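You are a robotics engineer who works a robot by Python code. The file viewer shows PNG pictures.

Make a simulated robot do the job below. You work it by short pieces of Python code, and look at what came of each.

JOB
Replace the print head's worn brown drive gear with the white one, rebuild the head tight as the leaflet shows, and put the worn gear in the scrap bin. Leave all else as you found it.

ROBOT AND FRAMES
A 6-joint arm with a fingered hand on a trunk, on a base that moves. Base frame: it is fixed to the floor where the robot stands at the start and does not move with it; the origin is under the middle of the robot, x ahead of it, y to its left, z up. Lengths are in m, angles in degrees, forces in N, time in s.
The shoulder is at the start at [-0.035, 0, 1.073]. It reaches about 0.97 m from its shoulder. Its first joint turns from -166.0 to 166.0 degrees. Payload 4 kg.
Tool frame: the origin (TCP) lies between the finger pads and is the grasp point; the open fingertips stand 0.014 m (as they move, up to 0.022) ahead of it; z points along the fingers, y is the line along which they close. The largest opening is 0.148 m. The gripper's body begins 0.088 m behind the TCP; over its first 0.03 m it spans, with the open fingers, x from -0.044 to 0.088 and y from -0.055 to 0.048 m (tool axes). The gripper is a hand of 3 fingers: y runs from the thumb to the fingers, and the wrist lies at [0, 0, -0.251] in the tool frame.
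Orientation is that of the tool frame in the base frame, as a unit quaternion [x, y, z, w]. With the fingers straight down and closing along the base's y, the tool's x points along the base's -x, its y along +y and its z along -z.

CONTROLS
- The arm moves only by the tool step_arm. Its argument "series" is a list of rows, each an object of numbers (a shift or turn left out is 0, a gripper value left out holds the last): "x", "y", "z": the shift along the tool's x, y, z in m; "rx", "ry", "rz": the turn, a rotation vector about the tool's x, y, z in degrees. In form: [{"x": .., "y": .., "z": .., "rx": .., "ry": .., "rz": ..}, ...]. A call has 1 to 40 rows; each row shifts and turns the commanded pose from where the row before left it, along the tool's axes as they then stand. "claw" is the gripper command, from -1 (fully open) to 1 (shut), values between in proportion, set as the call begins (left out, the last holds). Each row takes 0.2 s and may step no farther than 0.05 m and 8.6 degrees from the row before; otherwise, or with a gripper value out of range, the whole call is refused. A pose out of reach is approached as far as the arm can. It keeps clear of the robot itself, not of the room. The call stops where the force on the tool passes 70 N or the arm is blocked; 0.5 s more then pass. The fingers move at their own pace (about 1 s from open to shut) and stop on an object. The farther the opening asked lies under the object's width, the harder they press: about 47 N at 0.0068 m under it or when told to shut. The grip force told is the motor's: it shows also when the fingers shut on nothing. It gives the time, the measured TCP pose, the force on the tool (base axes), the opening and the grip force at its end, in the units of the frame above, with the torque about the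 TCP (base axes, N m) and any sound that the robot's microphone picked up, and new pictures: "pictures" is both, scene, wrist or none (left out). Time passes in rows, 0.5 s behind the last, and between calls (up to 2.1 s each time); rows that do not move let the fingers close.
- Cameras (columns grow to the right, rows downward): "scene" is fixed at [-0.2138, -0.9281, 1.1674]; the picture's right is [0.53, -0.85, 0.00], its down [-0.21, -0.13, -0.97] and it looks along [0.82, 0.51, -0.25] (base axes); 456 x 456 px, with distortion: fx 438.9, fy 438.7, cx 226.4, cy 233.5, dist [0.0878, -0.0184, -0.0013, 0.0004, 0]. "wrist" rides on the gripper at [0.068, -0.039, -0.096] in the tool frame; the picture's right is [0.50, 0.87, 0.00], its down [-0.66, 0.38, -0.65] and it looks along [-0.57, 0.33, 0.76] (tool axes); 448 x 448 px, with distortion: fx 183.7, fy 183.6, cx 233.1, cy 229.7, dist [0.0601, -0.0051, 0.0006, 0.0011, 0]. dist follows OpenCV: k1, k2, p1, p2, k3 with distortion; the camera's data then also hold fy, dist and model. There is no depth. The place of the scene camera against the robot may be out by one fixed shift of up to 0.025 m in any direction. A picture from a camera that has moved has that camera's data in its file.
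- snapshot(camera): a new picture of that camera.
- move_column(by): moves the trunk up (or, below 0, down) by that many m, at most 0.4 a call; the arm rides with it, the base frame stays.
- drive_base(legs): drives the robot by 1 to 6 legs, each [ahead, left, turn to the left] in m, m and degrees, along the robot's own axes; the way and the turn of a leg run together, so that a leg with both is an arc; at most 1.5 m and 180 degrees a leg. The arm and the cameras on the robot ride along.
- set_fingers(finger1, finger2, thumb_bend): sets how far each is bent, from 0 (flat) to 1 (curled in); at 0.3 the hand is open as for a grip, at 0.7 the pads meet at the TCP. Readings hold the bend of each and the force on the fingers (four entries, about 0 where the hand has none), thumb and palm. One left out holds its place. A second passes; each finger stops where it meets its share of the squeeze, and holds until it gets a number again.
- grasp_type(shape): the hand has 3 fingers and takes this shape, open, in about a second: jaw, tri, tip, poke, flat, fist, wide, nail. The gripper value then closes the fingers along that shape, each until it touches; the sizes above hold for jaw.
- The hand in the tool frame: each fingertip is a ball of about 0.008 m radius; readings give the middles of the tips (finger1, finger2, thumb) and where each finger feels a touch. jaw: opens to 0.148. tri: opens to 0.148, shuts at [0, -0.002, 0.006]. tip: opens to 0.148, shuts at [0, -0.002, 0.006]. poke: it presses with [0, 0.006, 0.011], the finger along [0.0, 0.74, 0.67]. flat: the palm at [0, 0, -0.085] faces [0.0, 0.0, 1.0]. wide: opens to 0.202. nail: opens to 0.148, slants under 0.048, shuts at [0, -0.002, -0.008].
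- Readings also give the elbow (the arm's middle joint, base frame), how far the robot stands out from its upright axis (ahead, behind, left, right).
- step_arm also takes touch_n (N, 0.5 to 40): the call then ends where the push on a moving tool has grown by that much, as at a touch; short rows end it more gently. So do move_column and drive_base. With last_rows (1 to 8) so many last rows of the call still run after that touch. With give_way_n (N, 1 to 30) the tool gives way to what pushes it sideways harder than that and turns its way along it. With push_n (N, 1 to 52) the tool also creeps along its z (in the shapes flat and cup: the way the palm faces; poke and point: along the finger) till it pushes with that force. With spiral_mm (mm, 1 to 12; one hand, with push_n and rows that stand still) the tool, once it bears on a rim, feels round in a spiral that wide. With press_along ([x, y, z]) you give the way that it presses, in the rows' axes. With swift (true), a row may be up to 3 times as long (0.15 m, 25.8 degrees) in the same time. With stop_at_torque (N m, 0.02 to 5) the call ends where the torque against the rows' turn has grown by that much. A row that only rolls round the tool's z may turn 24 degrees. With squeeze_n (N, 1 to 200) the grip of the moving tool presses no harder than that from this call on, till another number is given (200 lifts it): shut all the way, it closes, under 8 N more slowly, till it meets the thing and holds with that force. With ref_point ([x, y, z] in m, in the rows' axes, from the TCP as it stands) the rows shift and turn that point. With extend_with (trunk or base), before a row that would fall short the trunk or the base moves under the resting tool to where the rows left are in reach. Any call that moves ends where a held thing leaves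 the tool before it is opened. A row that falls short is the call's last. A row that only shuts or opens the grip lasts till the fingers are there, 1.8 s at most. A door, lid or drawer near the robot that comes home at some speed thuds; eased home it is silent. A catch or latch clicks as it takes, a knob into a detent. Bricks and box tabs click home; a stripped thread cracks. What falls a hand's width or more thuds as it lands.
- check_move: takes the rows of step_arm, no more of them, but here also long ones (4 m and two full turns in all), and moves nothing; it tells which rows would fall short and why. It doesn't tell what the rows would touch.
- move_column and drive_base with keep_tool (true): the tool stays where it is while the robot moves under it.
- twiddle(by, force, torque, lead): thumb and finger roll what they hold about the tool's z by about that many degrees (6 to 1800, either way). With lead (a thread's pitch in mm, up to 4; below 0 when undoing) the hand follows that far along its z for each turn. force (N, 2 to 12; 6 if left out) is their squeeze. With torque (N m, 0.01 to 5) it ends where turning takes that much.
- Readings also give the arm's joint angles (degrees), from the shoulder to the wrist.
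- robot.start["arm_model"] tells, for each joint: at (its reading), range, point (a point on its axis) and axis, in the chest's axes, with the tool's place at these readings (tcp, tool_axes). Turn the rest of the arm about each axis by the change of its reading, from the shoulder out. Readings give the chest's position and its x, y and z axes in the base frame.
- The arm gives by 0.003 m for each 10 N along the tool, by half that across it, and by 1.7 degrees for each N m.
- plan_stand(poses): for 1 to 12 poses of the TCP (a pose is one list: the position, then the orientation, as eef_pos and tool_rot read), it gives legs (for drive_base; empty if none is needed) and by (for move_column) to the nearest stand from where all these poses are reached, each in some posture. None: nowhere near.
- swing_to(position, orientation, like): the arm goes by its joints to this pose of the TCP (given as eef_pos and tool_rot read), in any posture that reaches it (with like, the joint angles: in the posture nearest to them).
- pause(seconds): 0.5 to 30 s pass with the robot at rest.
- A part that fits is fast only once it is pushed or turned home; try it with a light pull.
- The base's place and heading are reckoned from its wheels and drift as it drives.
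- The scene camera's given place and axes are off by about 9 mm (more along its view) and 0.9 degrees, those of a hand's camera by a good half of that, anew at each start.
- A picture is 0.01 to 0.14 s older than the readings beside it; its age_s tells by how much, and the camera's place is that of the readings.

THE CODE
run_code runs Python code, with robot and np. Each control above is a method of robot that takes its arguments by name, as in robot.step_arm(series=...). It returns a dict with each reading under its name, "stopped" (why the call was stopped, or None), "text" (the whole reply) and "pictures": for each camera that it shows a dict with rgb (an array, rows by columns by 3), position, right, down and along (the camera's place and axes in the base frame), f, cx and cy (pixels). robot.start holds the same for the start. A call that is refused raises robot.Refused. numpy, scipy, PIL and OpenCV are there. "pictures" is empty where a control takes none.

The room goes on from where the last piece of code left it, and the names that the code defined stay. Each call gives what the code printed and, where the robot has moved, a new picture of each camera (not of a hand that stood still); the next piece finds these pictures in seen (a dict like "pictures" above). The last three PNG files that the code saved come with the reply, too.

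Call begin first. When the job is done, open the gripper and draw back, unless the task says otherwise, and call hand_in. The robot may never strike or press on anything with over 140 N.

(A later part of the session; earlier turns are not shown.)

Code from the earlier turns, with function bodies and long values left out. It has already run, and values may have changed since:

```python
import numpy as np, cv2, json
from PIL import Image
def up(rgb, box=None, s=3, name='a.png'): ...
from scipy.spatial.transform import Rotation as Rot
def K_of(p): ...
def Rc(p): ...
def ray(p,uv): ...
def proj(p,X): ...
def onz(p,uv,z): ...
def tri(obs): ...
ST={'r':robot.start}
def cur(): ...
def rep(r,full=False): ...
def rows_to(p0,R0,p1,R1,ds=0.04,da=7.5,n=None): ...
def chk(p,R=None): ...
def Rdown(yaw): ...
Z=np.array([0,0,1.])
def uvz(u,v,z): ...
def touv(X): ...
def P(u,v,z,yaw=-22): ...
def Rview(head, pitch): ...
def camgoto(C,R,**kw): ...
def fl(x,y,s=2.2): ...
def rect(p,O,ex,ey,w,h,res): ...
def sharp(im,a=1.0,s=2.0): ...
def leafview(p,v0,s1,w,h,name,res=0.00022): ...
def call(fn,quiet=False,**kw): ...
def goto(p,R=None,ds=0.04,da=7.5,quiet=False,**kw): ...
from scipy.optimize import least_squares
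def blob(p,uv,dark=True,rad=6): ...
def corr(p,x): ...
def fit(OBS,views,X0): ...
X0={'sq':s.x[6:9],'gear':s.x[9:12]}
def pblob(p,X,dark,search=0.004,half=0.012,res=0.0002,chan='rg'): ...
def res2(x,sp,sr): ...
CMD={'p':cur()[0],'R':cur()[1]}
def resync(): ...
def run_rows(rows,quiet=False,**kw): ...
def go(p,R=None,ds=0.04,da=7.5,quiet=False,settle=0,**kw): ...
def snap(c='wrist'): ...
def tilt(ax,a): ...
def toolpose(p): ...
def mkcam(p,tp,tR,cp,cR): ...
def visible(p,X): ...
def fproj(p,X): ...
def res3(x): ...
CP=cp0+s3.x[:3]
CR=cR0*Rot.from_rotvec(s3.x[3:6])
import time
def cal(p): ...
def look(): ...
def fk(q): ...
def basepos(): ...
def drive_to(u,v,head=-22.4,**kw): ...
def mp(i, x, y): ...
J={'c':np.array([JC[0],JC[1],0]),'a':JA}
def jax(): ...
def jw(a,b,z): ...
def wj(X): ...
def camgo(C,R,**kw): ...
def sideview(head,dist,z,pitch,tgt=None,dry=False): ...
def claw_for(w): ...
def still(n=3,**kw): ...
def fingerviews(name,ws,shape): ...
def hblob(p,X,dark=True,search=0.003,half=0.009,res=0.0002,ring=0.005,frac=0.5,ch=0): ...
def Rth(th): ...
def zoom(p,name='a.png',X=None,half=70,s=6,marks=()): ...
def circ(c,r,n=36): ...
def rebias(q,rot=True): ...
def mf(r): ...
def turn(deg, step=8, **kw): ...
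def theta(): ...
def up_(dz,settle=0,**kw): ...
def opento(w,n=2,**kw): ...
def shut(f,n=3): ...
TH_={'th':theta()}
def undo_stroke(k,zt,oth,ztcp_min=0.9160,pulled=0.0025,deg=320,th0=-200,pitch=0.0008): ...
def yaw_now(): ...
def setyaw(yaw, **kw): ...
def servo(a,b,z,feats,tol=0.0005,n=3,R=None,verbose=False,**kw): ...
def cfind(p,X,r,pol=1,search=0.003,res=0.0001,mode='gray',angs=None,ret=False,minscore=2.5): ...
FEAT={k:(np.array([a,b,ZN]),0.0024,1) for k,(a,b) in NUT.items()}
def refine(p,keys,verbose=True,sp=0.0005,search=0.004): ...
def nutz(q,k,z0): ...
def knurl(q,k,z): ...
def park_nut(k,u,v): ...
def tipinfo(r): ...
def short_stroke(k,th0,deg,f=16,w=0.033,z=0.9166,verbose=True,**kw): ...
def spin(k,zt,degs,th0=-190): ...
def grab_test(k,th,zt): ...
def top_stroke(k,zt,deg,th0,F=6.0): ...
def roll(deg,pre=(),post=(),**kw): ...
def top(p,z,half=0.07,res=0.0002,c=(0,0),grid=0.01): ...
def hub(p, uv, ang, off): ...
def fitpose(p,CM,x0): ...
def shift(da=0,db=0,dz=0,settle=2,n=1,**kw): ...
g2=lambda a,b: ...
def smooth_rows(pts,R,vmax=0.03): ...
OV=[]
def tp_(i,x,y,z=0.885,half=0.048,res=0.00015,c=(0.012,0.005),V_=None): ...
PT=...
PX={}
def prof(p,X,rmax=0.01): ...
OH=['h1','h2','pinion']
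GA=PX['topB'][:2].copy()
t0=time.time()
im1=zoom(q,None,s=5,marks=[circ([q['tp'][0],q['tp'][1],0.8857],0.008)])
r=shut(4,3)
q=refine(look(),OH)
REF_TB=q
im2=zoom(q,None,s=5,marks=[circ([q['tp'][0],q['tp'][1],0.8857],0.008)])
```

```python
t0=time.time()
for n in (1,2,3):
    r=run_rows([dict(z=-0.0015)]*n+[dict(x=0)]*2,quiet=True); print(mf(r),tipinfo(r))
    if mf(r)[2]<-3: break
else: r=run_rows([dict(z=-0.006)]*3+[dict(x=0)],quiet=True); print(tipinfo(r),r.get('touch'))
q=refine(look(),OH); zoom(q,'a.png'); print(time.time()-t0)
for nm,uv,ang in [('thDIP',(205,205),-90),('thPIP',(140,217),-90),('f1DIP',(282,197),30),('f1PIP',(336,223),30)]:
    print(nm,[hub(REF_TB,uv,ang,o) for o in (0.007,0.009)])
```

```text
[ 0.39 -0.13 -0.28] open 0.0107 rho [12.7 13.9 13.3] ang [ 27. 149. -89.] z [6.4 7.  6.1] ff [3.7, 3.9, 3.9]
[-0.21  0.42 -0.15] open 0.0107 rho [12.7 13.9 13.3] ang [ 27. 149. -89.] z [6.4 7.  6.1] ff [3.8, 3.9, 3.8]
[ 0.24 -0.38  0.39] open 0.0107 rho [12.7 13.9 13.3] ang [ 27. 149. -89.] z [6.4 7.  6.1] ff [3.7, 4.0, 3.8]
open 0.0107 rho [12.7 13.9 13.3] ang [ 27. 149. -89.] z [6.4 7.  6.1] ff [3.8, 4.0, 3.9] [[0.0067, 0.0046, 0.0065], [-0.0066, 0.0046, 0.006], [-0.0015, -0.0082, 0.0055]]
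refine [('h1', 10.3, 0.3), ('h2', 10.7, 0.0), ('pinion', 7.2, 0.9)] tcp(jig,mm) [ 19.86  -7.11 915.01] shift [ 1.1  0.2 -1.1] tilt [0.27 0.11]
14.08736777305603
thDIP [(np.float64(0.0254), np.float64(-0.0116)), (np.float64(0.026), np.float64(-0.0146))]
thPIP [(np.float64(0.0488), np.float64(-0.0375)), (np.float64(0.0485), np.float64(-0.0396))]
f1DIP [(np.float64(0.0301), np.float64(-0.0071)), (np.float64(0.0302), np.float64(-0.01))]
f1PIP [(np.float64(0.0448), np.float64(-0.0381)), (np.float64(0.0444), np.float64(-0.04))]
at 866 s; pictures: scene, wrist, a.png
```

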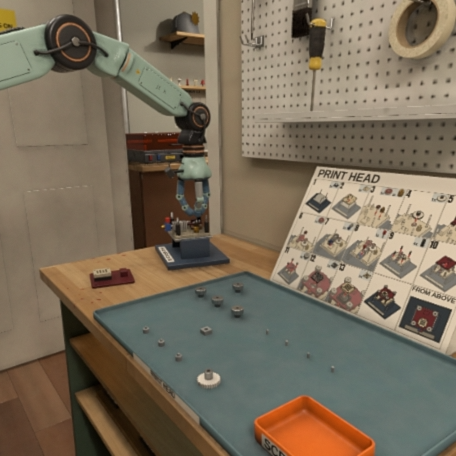

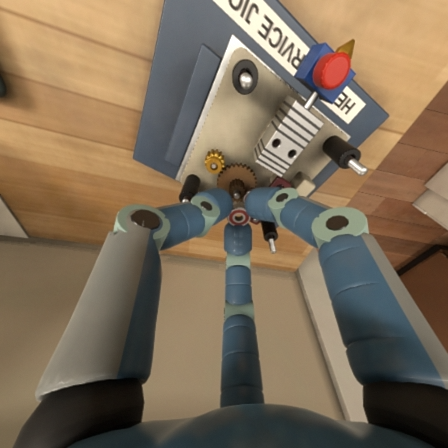

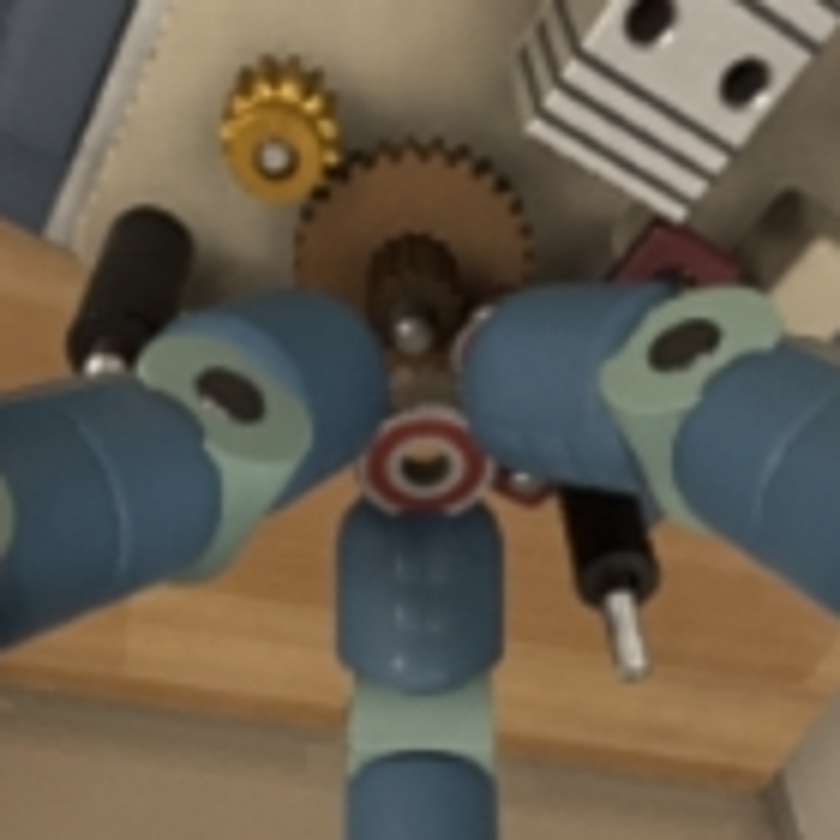

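```python
t0=time.time()
def inhand(p,zt,r,pol,mode='gray',search=0.003,**kw):
    X=p['tp']+p['tR'].apply([0,0,zt]); Y,sc=cfind(p,X,r,pol,mode=mode,search=search,ret=True,minscore=2.0,**kw)
    return (None if Y is None else p['tR'].inv().apply(Y-p['tp'])),round(sc,1)
print(inhand(REF_TB,0.0034,0.0063,-1,'red'),inhand(q,0.0034,0.0063,-1,'red'))
go(CMD['p']+0.035*Z,quiet=True); setyaw(-52.4,quiet=True)
r=run_rows(smooth_rows([CMD['p'],uvz(0.55,-0.15,0.95),uvz(0.4713,-0.2473,0.90),uvz(0.4713,-0.2473,0.825)],CMD['R'],0.04)+[dict(x=0)]*2)
r=go(CMD['p'],Rdown(-52.4),quiet=True); TH_['th']=theta()
p=look(); print(touv(p['tp']),inhand(p,0.0034,0.0063,-1,'red'),tipinfo(r))
for k,rad,pol in [('p1',0.0055,-1),('p2',0.0055,-1),('p3',0.0055,-1),('sq',0.0036,1)]:
    Y,sc=cfind(p,X0[k],rad,pol,search=0.009,ret=True); print(k,None if Y is None else (touv(Y-X0[k])*1000).round(1),sc)
zoom(p,'a.png'); print(time.time()-t0)
```

```text
(array([-0.0003,  0.0003,  0.0034]), 4.7) (array([-0.0006,  0.0005,  0.0034]), 4.4)
t 872.1 pos [0.3412, -0.4086, 0.8274] F [0.8, -0.1, 0.2] T [-0.01, 0.02, -0.02] open 0.012 gf 3.9 stop None
[ 0.4713 -0.248   0.8263] (array([-0.0008,  0.0012,  0.0034]), 4.8) open 0.0100 rho [14.5 13.5 13.4] ang [ 31. 154. -91.] z [6.4 5.5 7. ] ff [3.5, 4.0, 3.6]
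p1 [7.2 1.2 0. ] 3.022204875946045
p2 [-0.5 -3.   0. ] 4.648062705993652
p3 [-0.8 -2.5  0. ] 5.137156009674072
sq [-0.3 -4.1  0. ] 6.915628433227539
11.39441180229187
at 873 s; pictures: scene, wrist, a.png
```

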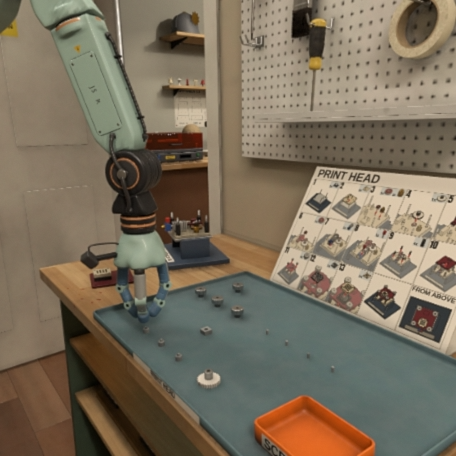

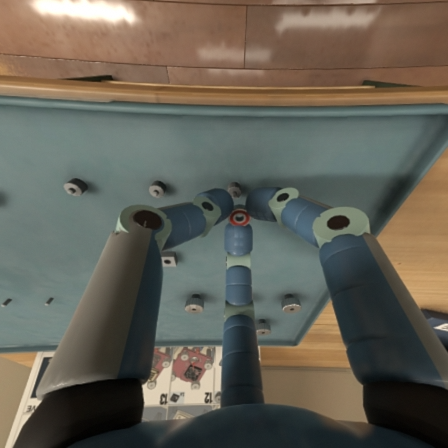

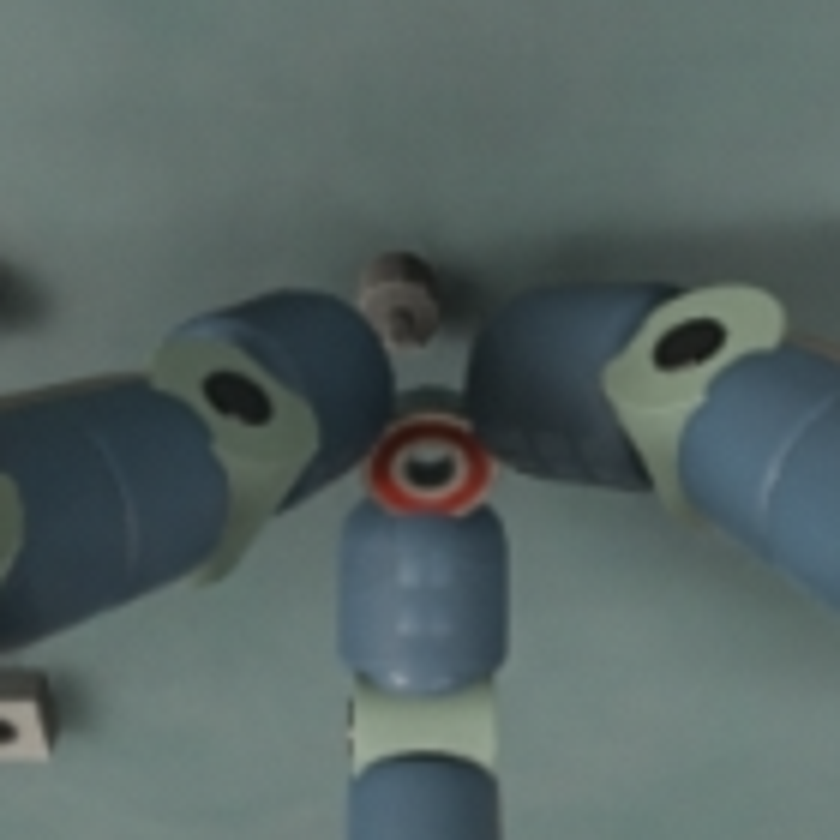

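```python
t0=time.time()
MSH=uvz(-0.0005,-0.0032,0)
for k,rad,pol in [('p1',0.0055,-1),('p2',0.0055,-1),('p3',0.0055,-1),('sq',0.0036,1)]: FEAT[k]=(wj(X0[k]+MSH),rad,pol)
MF=['p2','p3','sq']
def servo_held(tgt,z,feats,off,tol=0.0004,n=3,**kw):
    """bring the held point (tool-frame offset off) over jig point tgt"""
    d=wj(J['c']+CMD['R'].apply([off[0],off[1],0]))
    return servo(tgt[0]-d[0],tgt[1]-d[1],z,feats,tol=tol,n=n,R=CMD['R'],**kw)
q=refine(p,MF); rebias(q,rot=False)
off=np.array([-0.0004,0.0009])
q=servo_held(FEAT['p1'][0],0.811,MF,off,verbose=True); print(inhand(q,0.0034,0.0063,-1,'red'))
im1=zoom(q,None,s=5,marks=[circ(jw(*FEAT['p1'][0]),0.0055)])
r=run_rows([dict(z=0.0007)]*18,touch_n=1.5); print(r['eef_pos'],tipinfo(r))
q=refine(look(),MF); print(inhand(q,0.0034,0.0063,-1,'red')); im2=zoom(q,None,s=5,marks=[circ(jw(*FEAT['p1'][0])+0.005*Z,0.008)])
Image.fromarray(np.hstack([im1,im2])).save('a.png'); print(time.time()-t0)
```

```text
refine [('p2', 4.6, 0.0), ('p3', 5.1, 0.3), ('sq', 6.9, 1.0)] tcp(jig,mm) [-189.19 -432.56  826.62] shift [-0.2  0.   0.3] tilt [0.28 0.06]
refine [('p2', 4.5, 0.3), ('p3', 4.9, 0.5), ('sq', 4.5, 0.3)] tcp(jig,mm) [-189.56 -435.31  809.89] shift [ 1.1 -1.3  0.3] tilt [0.28 0.08]
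refine [('p3', 4.6, 0.2), ('sq', 5.1, 0.5)] tcp(jig,mm) [-189.37 -435.25  811.25] shift [ 0.5 -1.2 -0.1] tilt [0.3  0.12]
refine [('p3', 4.9, 0.3), ('sq', 6.0, 0.7)] tcp(jig,mm) [-189.71 -436.41  810.82] shift [-0.  -0.7  0.6] tilt [0.29 0.  ]
servo err mm [-0.41 -0.63 -0.18] tilt [0.29 0.  ] None
(array([-0.0009,  0.0011,  0.0034]), 4.9)
t 877.3 pos [0.3378, -0.4109, 0.8024] F [0.1, 0.4, 1.1] T [-0.02, 0.02, 0.01] open 0.0109 gf 4.3 stop stopped in row 13: the force on the tool changed by as much as was asked; the commanded pose now lies on the row's line, as far along as the tool got
  >> stopped in row 13: the force on the tool changed by as much as was asked; the commanded pose now lies on the row's line, as far along as the tool got
[0.3378, -0.4109, 0.8024] open 0.0109 rho [11.9 13.3 13.4] ang [ 32. 149. -91.] z [5.1 6.5 7. ] ff [3.8, 4.7, 3.8]
refine [('p3', 4.3, 0.3), ('sq', 4.9, 0.5)] tcp(jig,mm) [-189.04 -437.4   803.4 ] shift [ 0.2 -1.3  0.6] tilt [ 0.25 -0.03]
(array([-0.001 ,  0.0013,  0.0034]), 4.6)
15.508028984069824
at 877 s; pictures: scene, wrist, a.png
```

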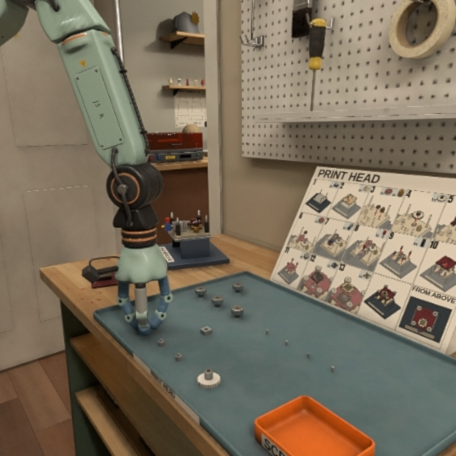

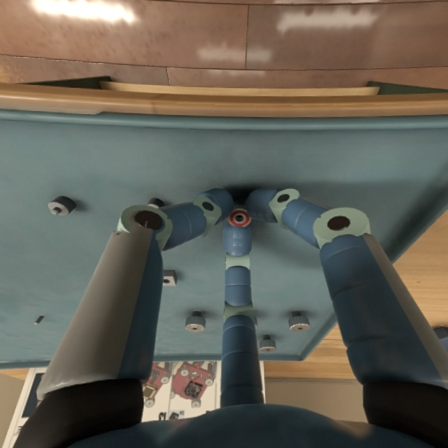

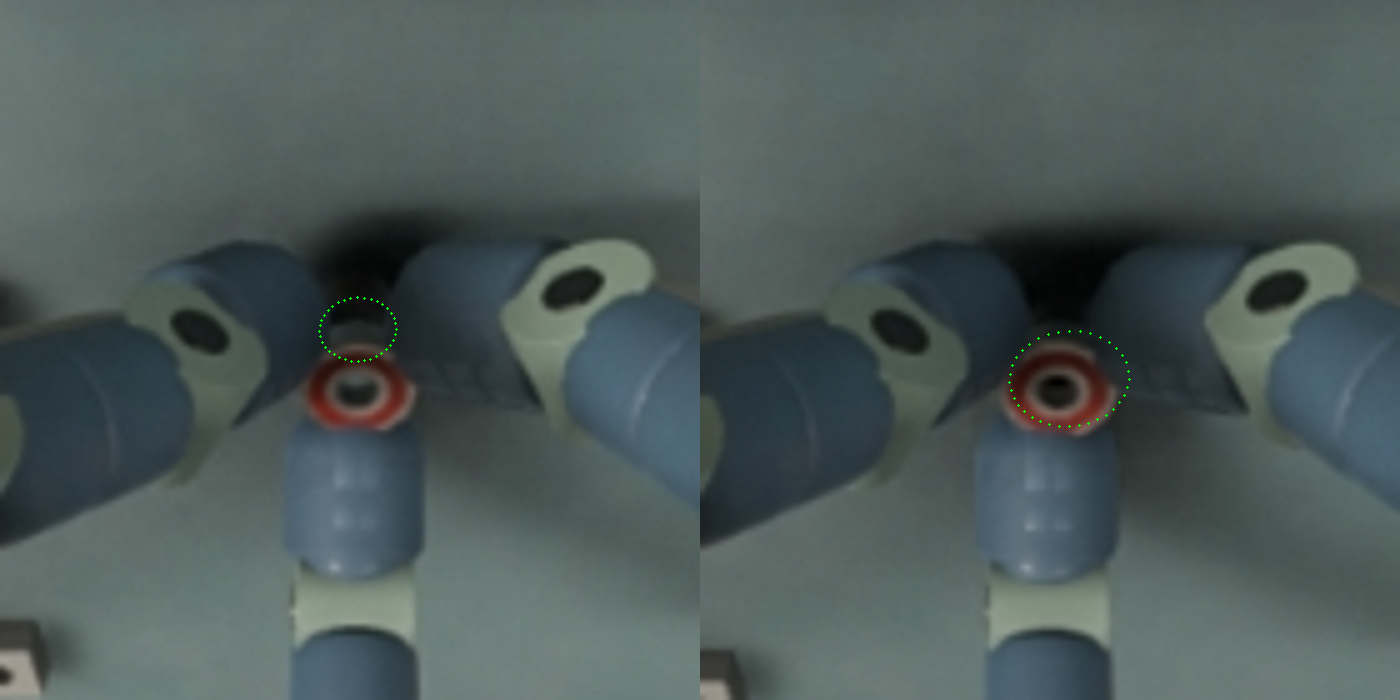

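```python
def held_xy(q,off): return wj(q['tp']+q['tR'].apply([off[0],off[1],0.006]))[:2]
e=FEAT['p1'][0][:2]-held_xy(q,off); print(e*1000)
r=shift(e[0],e[1],0,n=2); q=refine(look(),MF); print(mf(r),(FEAT['p1'][0][:2]-held_xy(q,off))*1000)
for i in range(4):
    r=shift(dz=-0.0007); q=refine(look(),MF,verbose=False); print(mf(r),(wj(q['tp'])*1000).round(1),((FEAT['p1'][0][:2]-held_xy(q,off))*1000).round(1),inhand(q,0.0034,0.0063,-1,'red'),tipinfo(r))
    if mf(r)[2]>2: break
im=zoom(q,None,s=6); Image.fromarray((255*(im/255.)**0.55).astype(np.uint8)).save('a.png')
```

```text
[-0.2732  1.5946]
refine [('p3', 4.6, 0.0)] tcp(jig,mm) [-188.51 -436.57  803.62] shift [-0.  -2.   0.3] tilt [0.31 0.  ]
[ 0.04 -0.24  0.19] [-0.8048  0.7557]
[-0.31  0.46  0.23] [-188.5 -436.4  802.6] [-0.8  0.6] (array([-0.001 ,  0.0013,  0.0034]), 4.7) open 0.0106 rho [13.3 14.8 13.4] ang [ 29. 147. -91.] z [6.2 6.6 7. ] ff [3.9, 4.2, 3.1]
[-0.04 -0.11 -0.42] [-188.2 -435.3  801.7] [-1.1 -0.5] (array([-0.0012,  0.0015,  0.0034]), 5.0) open 0.0112 rho [14.  14.8 13.4] ang [ 32. 147. -91.] z [4.9 6.6 7. ] ff [3.4, 3.9, 3.4]
[ 0.04  0.15 -0.15] [-189.2 -434.9  801.3] [-0.1 -0.9] (array([-0.0013,  0.0015,  0.0034]), 5.0) open 0.0113 rho [14.  14.8 13.4] ang [ 32. 147. -91.] z [4.9 6.6 7. ] ff [3.5, 4.1, 3.4]
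[-0.24 -0.18  0.62] [-188.7 -435.2  800.3] [-0.6 -0.6] (array([-0.0012,  0.0019,  0.0034]), 5.1) open 0.0113 rho [13.9 14.5 13.4] ang [ 36. 151. -91.] z [6.  6.5 7. ] ff [3.4, 4.4, 3.6]
at 881 s; pictures: scene, wrist, a.png
```

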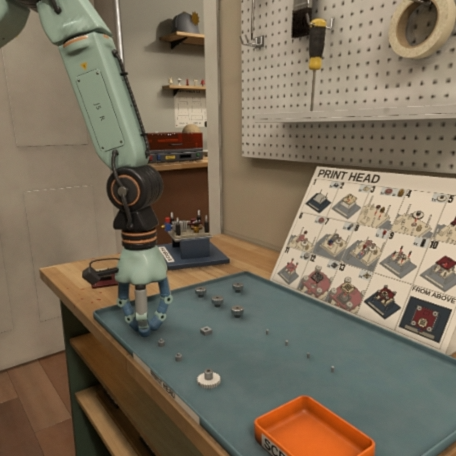

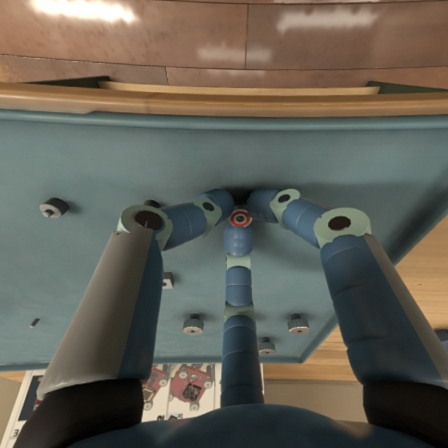

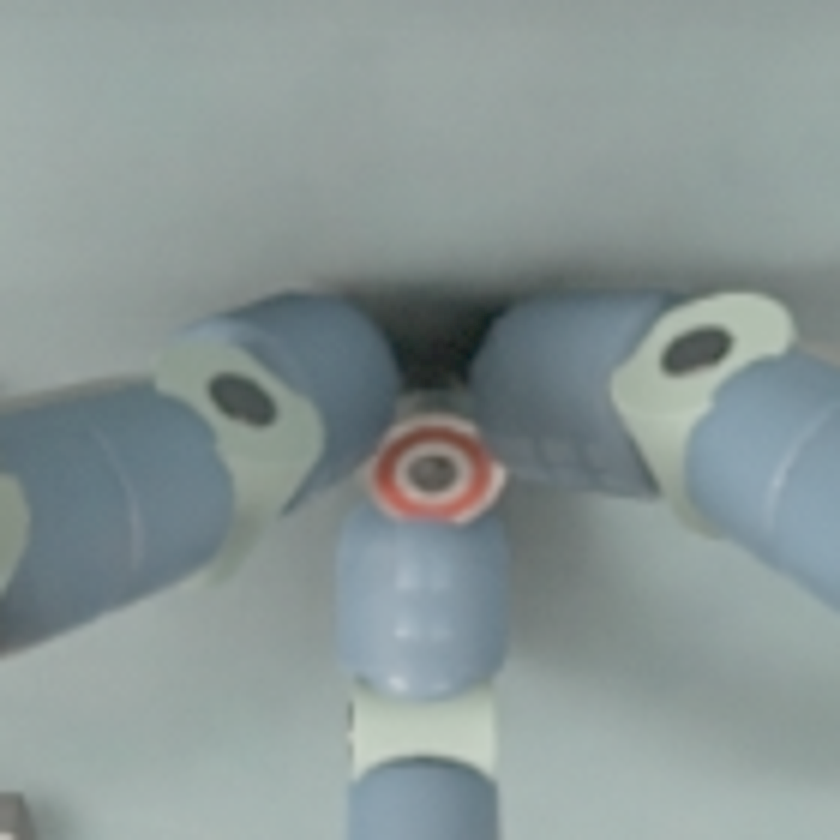

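```python
t0=time.time()
opento(0.026,3); r=run_rows([dict(z=-0.005),dict(z=-0.015),dict(x=0)],quiet=True)
p=look(); Y,sc=cfind(p,jw(*FEAT['p1'][0])+0.005*Z,0.0063,-1,mode='red',ret=True); print(None if Y is None else (wj(Y)-FEAT['p1'][0])*1000,sc)
im1=zoom(p,None,s=5)
r=go(uvz(0.4761,-0.450,0.835),CMD['R'],claw=claw_for(0.06),settle=2,quiet=True)
WG=[look()]; roll(-150,post=[dict(x=0)]*2,quiet=True); WG.append(look())
X,e=tri([(p,proj(p,cfind(p,X0['gear']+MSH,0.0025,1,search=0.004))[0]) for p in WG]); print(touv(X),e); WGP=X
A,B=jax()
ims=[im1,cv2.resize(top(WG[0],0.7885,half=0.025,res=0.0001,c=wj(X)[:2],grid=0),(700,700))]
Image.fromarray(np.hstack(ims)).save('a.png')
q=refine(OV[3],OH,verbose=False)
Image.fromarray(np.hstack([top(q,0.8660,half=0.025,res=0.0001,c=GA,grid=0),top(WG[1],0.7885,half=0.025,res=0.0001,c=wj(X)[:2],grid=0)])).save('b.png'); print(time.time()-t0)
```

```text
[-0.8  1.4  5. ] 4.343637466430664
[ 0.4748 -0.4495  0.8013] [0.0005, 0.0005]
15.18290901184082
at 887 s; pictures: scene, wrist, a.png, b.png
```

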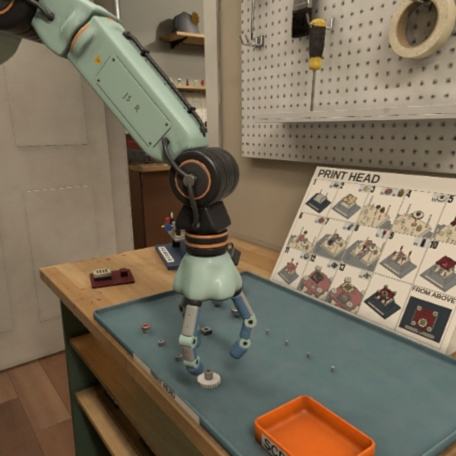

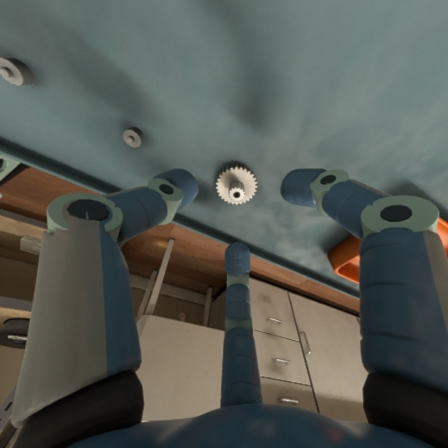

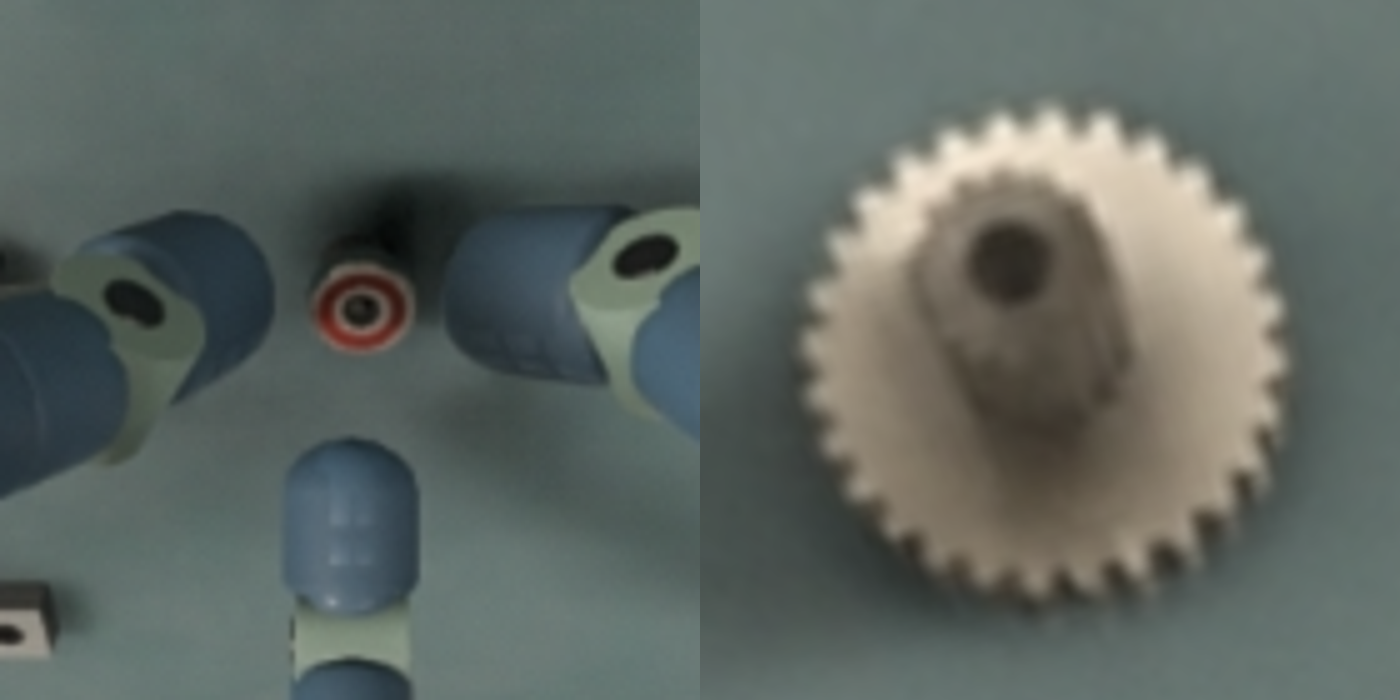

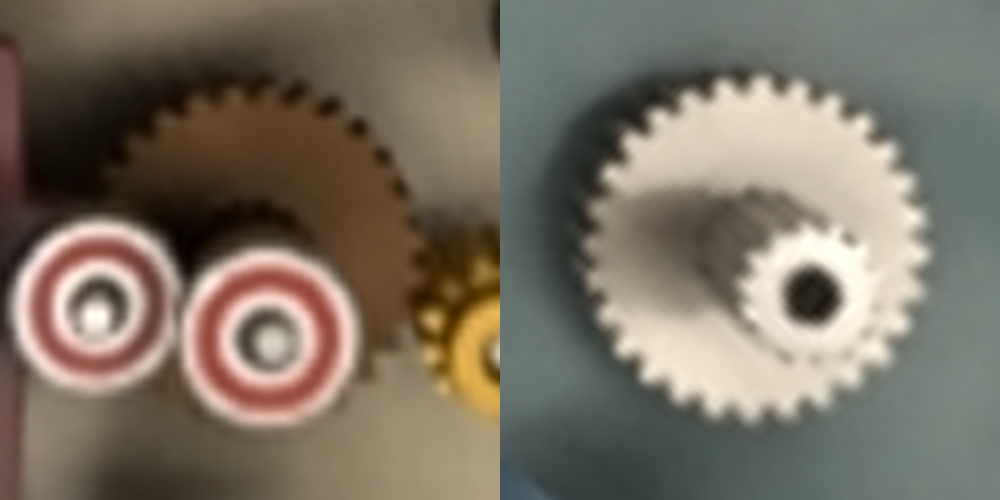

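```python
t0=time.time()
go(CMD['p']+0.06*Z,quiet=True); setyaw(-70,quiet=True)
r=run_rows(smooth_rows([CMD['p'],uvz(0.55,-0.25,0.95),jw(0.008,0.004,0.95)],CMD['R'],0.045),claw=-1,quiet=True)
CL=[]
for th in (0,-120,120):
    roll(th-TH_['th'],quiet=True); r=go(jw(0.008,0.004,0.89),Rth(th),ds=0.02,settle=2,quiet=True); print(mf(r))
    CL.append(refine(look(),OH+['idl'])); go(jw(0.008,0.004,0.935),quiet=True)
ims=[zoom(p,None,X=jw(0.018,0.012,0.878),half=58,s=6) for p in CL]
Image.fromarray(np.hstack(ims[:2])).save('a.png'); Image.fromarray(ims[2]).save('b.png')
ims=[top(p,z,half=0.028,res=0.00012,c=(0.019,0.014),grid=0.005) for z in (0.8846,0.874) for p in CL]
Image.fromarray(np.vstack([np.hstack(ims[:3]),np.hstack(ims[3:])])).save('c.png'); print(time.time()-t0)
```

```text
[ 0.58 -0.26 -0.41]
refine [('h1', 10.3, 0.4), ('h2', 10.7, 0.2), ('pinion', 6.0, 0.4), ('idl', 5.7, 0.2)] tcp(jig,mm) [ 11.05   3.39 885.69] shift [ 0.9 -0.7 -1.1] tilt [-0.37 -0.12]
[-0.23  0.32 -0.2 ]
refine [('h1', 8.6, 0.4), ('h2', 7.8, 0.2), ('pinion', 6.7, 0.5), ('idl', 5.3, 0.4)] tcp(jig,mm) [ 10.61   3.44 886.91] shift [ 0.5 -0.7 -1.5] tilt [-0.3   0.01]
[ 0.58 -0.36 -0.3 ]
refine [('h1', 11.0, 0.1), ('h2', 11.9, 0.2), ('pinion', 12.3, 0.5), ('idl', 5.4, 0.2)] tcp(jig,mm) [ 11.6    3.95 885.96] shift [ 0.7  0.1 -1.8] tilt [-0.6   0.22]
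28.414057731628418
at 904 s; pictures: scene, wrist, a.png, b.png, c.png
```

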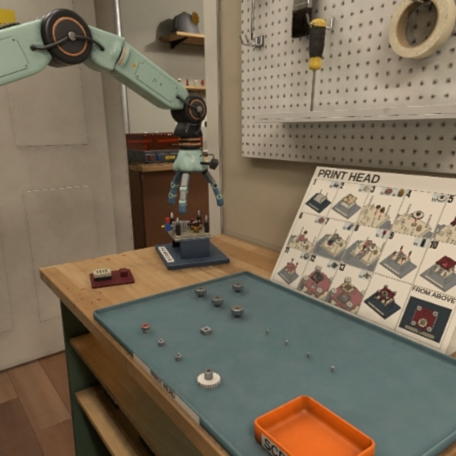

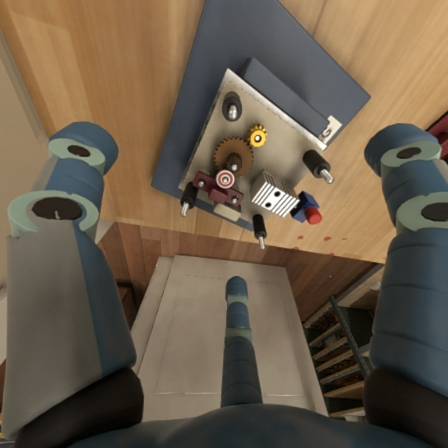

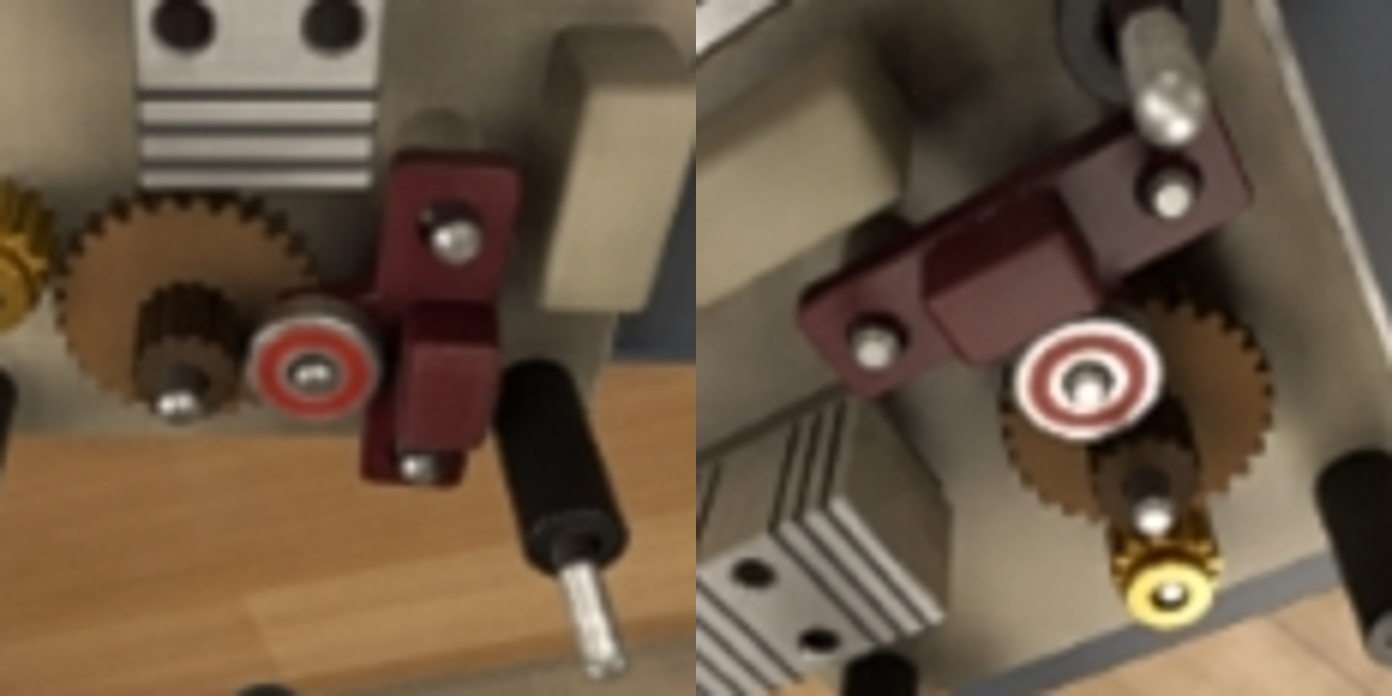

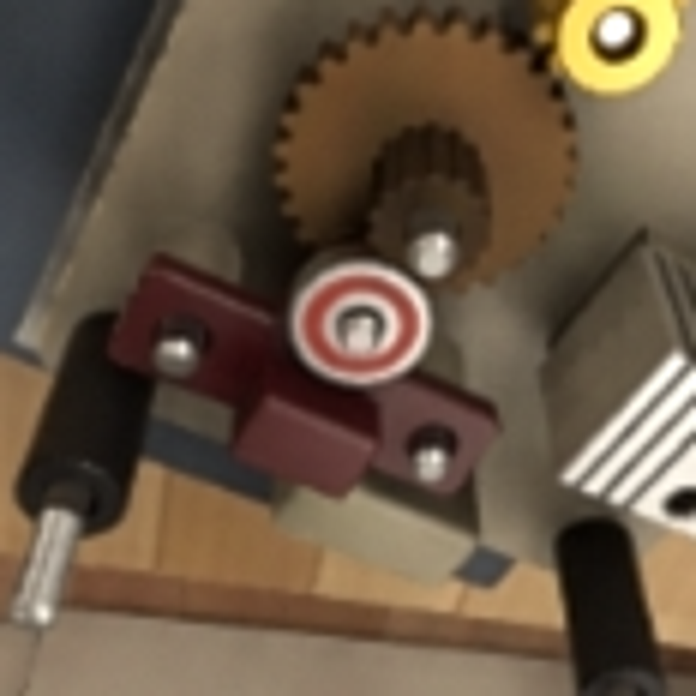

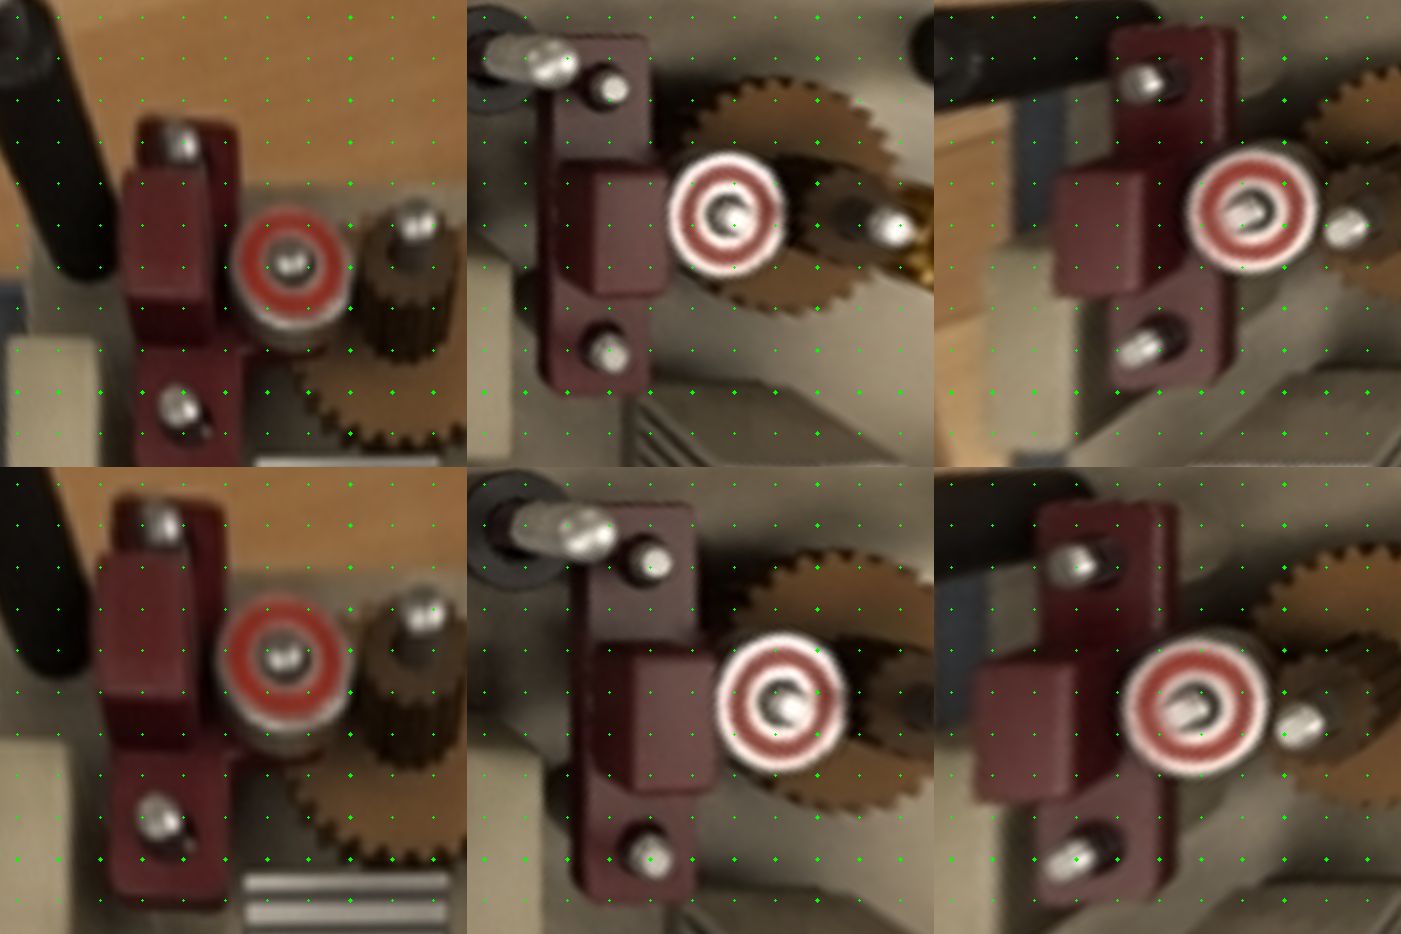

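```python
def cp_(j,i,x,y):
    z=(0.8846,0.874)[j]; x-=467*i; y-=467*j; return proj(CL[i],jw(0.019+0.028-y*0.00012,0.014+0.028-x*0.00012,z))[0]
raw=[cal(p) for p in OV+CL]; rf=[refine(p,OH+['idl'],verbose=False) for p in OV]+CL
BO=[]
for i,q in enumerate(rf):
    for k in ('h1','h2','pinion','idl','topB'):
        if k=='topB' and i>=4: continue
        x,rad,pol=FEAT[k][:3]; Y,sc=cfind(q,jw(*x),rad,pol,search=0.002,ret=True,minscore=4.0,mode=FEAT[k][3] if len(FEAT[k])>3 else 'gray')
        if Y is not None: BO.append((k,i,proj(q,Y)[0],0.15))
for k in ('lp1','lp2','blkFL','blkBR','hotBL','hotBR'):
    for i,a in enumerate(PT[k][0]): BO.append((k,i,tp_(i,*a),0.5))
for k,l in {'lp1':[(181,143),(610,88),(1143,83)],'lp2':[(179,407),(609,353),(1140,350)],'blkFL':[(123,300),(593,294),(1054,296)],'blkBR':[(205,168),(668,174),(1143,171)],'gp':[(418,223),(890,229),(1346,228)]}.items():
    for i,a in enumerate(l): BO.append((k,4+i,cp_(0,i,*a),0.5))
nm=sorted({o[0] for o in BO}); x00={k:(FEAT[k][0] if k in FEAT else PX.get(k,np.array([0.02,-0.0075,0.8857]))) for k in nm}
def resb(x):
    D=x[3*len(nm):].reshape(-1,6); vs=[mkcam(p,p['tp']+d[:3],Rot.from_rotvec(d[3:])*p['tR'],CP,CR) for p,d in zip(raw,D)]
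    return np.concatenate([(fproj(vs[i],jw(*x[3*nm.index(k):3*nm.index(k)+3]))-b)/s_ for k,i,b,s_ in BO]+[(D[:,:3]/0.0004).ravel(),(D[:,3:]/np.radians(0.06)).ravel()])
sb=least_squares(resb,np.concatenate([x00[k] for k in nm]+[np.zeros(6*len(raw))]),loss='soft_l1',x_scale=0.001)
for j,k in enumerate(nm): print(k,(sb.x[3*j:3*j+3]*1000).round(2),((sb.x[3*j:3*j+3]-x00[k])*1000).round(2))
print((sb.x[3*len(nm):].reshape(-1,6)[:,:3]*1000).round(2)); print(np.sqrt(np.mean(sb.fun[:2*len(BO)]**2)))
print([ (p['tp'][2].round(4),p['eef'][2],p['cp'][2].round(4)) for p in raw])
```

```text
blkBR [ 25.69  17.01 887.77] [-0.78 -0.67  3.22]
blkFL [ 11.17  26.38 887.93] [-0.27 -1.02  3.3 ]
gp [ 19.32  -7.74 888.62] [-0.68 -0.24  2.92]
h1 [-23.22   6.42 888.71] [ 0.83 -0.39  3.13]
h2 [-23.18  -6.1  888.78] [0.96 0.07 3.24]
hotBL [ -8.02  10.65 888.99] [ 0.4  -0.46  3.21]
hotBR [ -7.95 -10.61 888.67] [0.5  0.17 3.25]
idl [ 19.44   7.24 882.55] [-0.53 -0.28  3.7 ]
lp1 [ 34.92  21.3  881.99] [-1.17 -0.8   3.44]
lp2 [  2.09  21.29 882.03] [ 0.06 -0.91  3.48]
pinion [ 12.88 -30.61 877.  ] [0.   0.96 3.89]
topB [ 19.58  -7.24 888.93] [-0.37  0.2   3.27]
[[-1.73  0.55 -0.29]
 [-0.17  1.97  0.05]
 [ 1.22 -0.92 -0.37]
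 [-0.21 -1.08 -0.13]
 [ 1.15  0.87  0.52]
 [ 0.88 -2.2   0.22]
 [-1.7   0.06  0.08]]
0.6970394034008521
[(np.float64(0.9351), np.float64(0.9363), np.float64(0.935)), (np.float64(0.934), np.float64(0.9352), np.float64(0.935)), (np.float64(0.9345), np.float64(0.9359), np.float64(0.935)), (np.float64(0.9343), np.float64(0.9352), np.float64(0.935)), (np.float64(0.8853), np.float64(0.8871), np.float64(0.89)), (np.float64(0.8864), np.float64(0.888), np.float64(0.89)), (np.float64(0.8858), np.float64(0.8878), np.float64(0.89))]
at 904 s; pictures: none, as the robot has not moved
```

```python
raw=list(OV)+[mkcam(p,p['eef'],Rot.from_quat(p['q']),CP,CR) for p in CL]
sb=least_squares(resb,np.concatenate([x00[k] for k in nm]+[np.zeros(6*len(raw))]),loss='soft_l1',x_scale=0.001)
for j,k in enumerate(nm): print(k,(sb.x[3*j:3*j+3]*1000).round(2),((sb.x[3*j:3*j+3]-x00[k])*1000).round(2))
print((sb.x[3*len(nm):].reshape(-1,6)[:,:3]*1000).round(2)); print(np.sqrt(np.mean(sb.fun[:2*len(BO)]**2)))
# the same with the camera mount free
def resc(x):
    D=x[3*len(nm):-6].reshape(-1,6); cp=CP+x[-6:-3]; cr=CR*Rot.from_rotvec(x[-3:])
    vs=[mkcam(p,p['tp']+d[:3],Rot.from_rotvec(d[3:])*p['tR'],cp,cr) for p,d in zip(raw,D)]
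    return np.concatenate([(fproj(vs[i],jw(*x[3*nm.index(k):3*nm.index(k)+3]))-b)/s_ for k,i,b,s_ in BO]+[(D[:,:3]/0.0005).ravel(),(D[:,3:]/np.radians(0.06)).ravel(),x[-6:-3]/0.0005,x[-3:]/np.radians(0.1)])
sc_=least_squares(resc,np.r_[sb.x,np.zeros(6)],loss='soft_l1',x_scale=0.001); print(sc_.x[-6:-3]*1000,np.degrees(sc_.x[-3:]),sb.cost,sc_.cost)
```

```text
blkBR [ 25.85  17.54 885.  ] [-0.63 -0.14  0.44]
blkFL [ 10.9   27.29 885.19] [-0.54 -0.11  0.56]
gp [ 19.22  -7.98 885.97] [-0.78 -0.48  0.27]
h1 [-24.66   6.84 886.02] [-0.62  0.03  0.44]
h2 [-24.69  -6.09 886.08] [-0.55  0.07  0.55]
hotBL [ -8.95  11.1  886.26] [-0.53 -0.02  0.49]
hotBR [ -8.97 -10.8  885.93] [-0.52 -0.02  0.51]
idl [ 19.38   7.49 879.6 ] [-0.59 -0.04  0.75]
lp1 [ 35.45  21.94 878.97] [-0.64 -0.17  0.42]
lp2 [  1.51  22.09 879.05] [-0.52 -0.12  0.5 ]
pinion [ 12.43 -31.58 873.82] [-0.44 -0.01  0.71]
topB [ 19.38  -7.46 886.17] [-0.56 -0.02  0.51]
[[-0.05 -0.02  0.2 ]
 [-1.    0.44  0.59]
 [-0.75 -0.15  0.32]
 [-0.11  1.1   0.49]
 [ 0.47 -1.15 -0.67]
 [ 0.31 -0.64 -0.7 ]
 [ 0.59  0.24 -1.36]]
0.6738169028596994
[-1.2474  0.5641 -0.0117] [-0.0293 -0.0214 -0.0262] 40.683650690617156 33.5171920267603
at 904 s; pictures: none, as the robot has not moved
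```

```python
t0=time.time()
for j,k in enumerate(nm):
    PX[k]=sb.x[3*j:3*j+3].copy()
    if k in FEAT: FEAT[k]=(PX[k],)+FEAT[k][1:]
GA=np.array([0.01935,-0.0076]); LV=np.array([0.0187,0.0206])
def level(th=None):
    """re-zero the tracked orientation on the measured one"""
    CMD['R']=look()['tR']
level(); TH_['th']=theta()
roll(-30-TH_['th'],claw=claw_for(0.0195),quiet=True)
q=servo(*LV,0.912,OH+['idl'],verbose=True); im1=zoom(q,None,s=5,marks=[circ([q['tp'][0],q['tp'][1],0.885],0.0098)]); print(tipinfo(ST['r']))
q=servo(*LV,0.898,OH+['idl'],verbose=True,tol=0.0004); im2=zoom(q,None,s=5,marks=[circ([q['tp'][0],q['tp'][1],0.885],0.0098)])
Image.fromarray(np.hstack([im1,im2])).save('a.png'); print(time.time()-t0)
```

```text
refine [('h1', 11.9, 0.1), ('h2', 12.1, 0.1)] tcp(jig,mm) [ 21.75  19.63 909.74] shift [ 0.4 -0.7  0. ] tilt [-0.19 -0.05]
refine [('h1', 11.4, 0.1), ('h2', 11.5, 0.1)] tcp(jig,mm) [ 19.45  20.53 911.46] shift [ 0.7 -0.7  0. ] tilt [-0.17 -0.02]
refine [('h1', 11.6, 0.1), ('h2', 11.9, 0.1)] tcp(jig,mm) [ 18.25  21.12 912.85] shift [ 1.3 -0.7 -0. ] tilt [-0.2  -0.01]
servo err mm [-0.45  0.52  0.85] tilt [-0.2  -0.01] None
open 0.0204 rho [17.  17.9 17.2] ang [ 30. 151. -88.] z [5.1 6.  5.3] ff [0.0, 0.0, 0.0]
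refine [('h1', 12.1, 0.2), ('h2', 12.2, 0.2)] tcp(jig,mm) [ 19.52  20.77 896.64] shift [-0.3 -0.8  0.1] tilt [-0.17 -0.01]
refine [('h1', 11.6, 0.2), ('h2', 12.0, 0.2)] tcp(jig,mm) [ 17.63  20.89 899.2 ] shift [ 0.3  0.4 -0.1] tilt [-0.14 -0.03]
refine [('h1', 11.7, 0.1), ('h2', 12.0, 0.1)] tcp(jig,mm) [ 19.13  19.75 897.98] shift [ 0.5 -0.3  0. ] tilt [-0.2   0.02]
servo err mm [ 0.43 -0.85 -0.02] tilt [-0.2   0.02] None
19.80004858970642
at 910 s; pictures: scene, wrist, a.png
```

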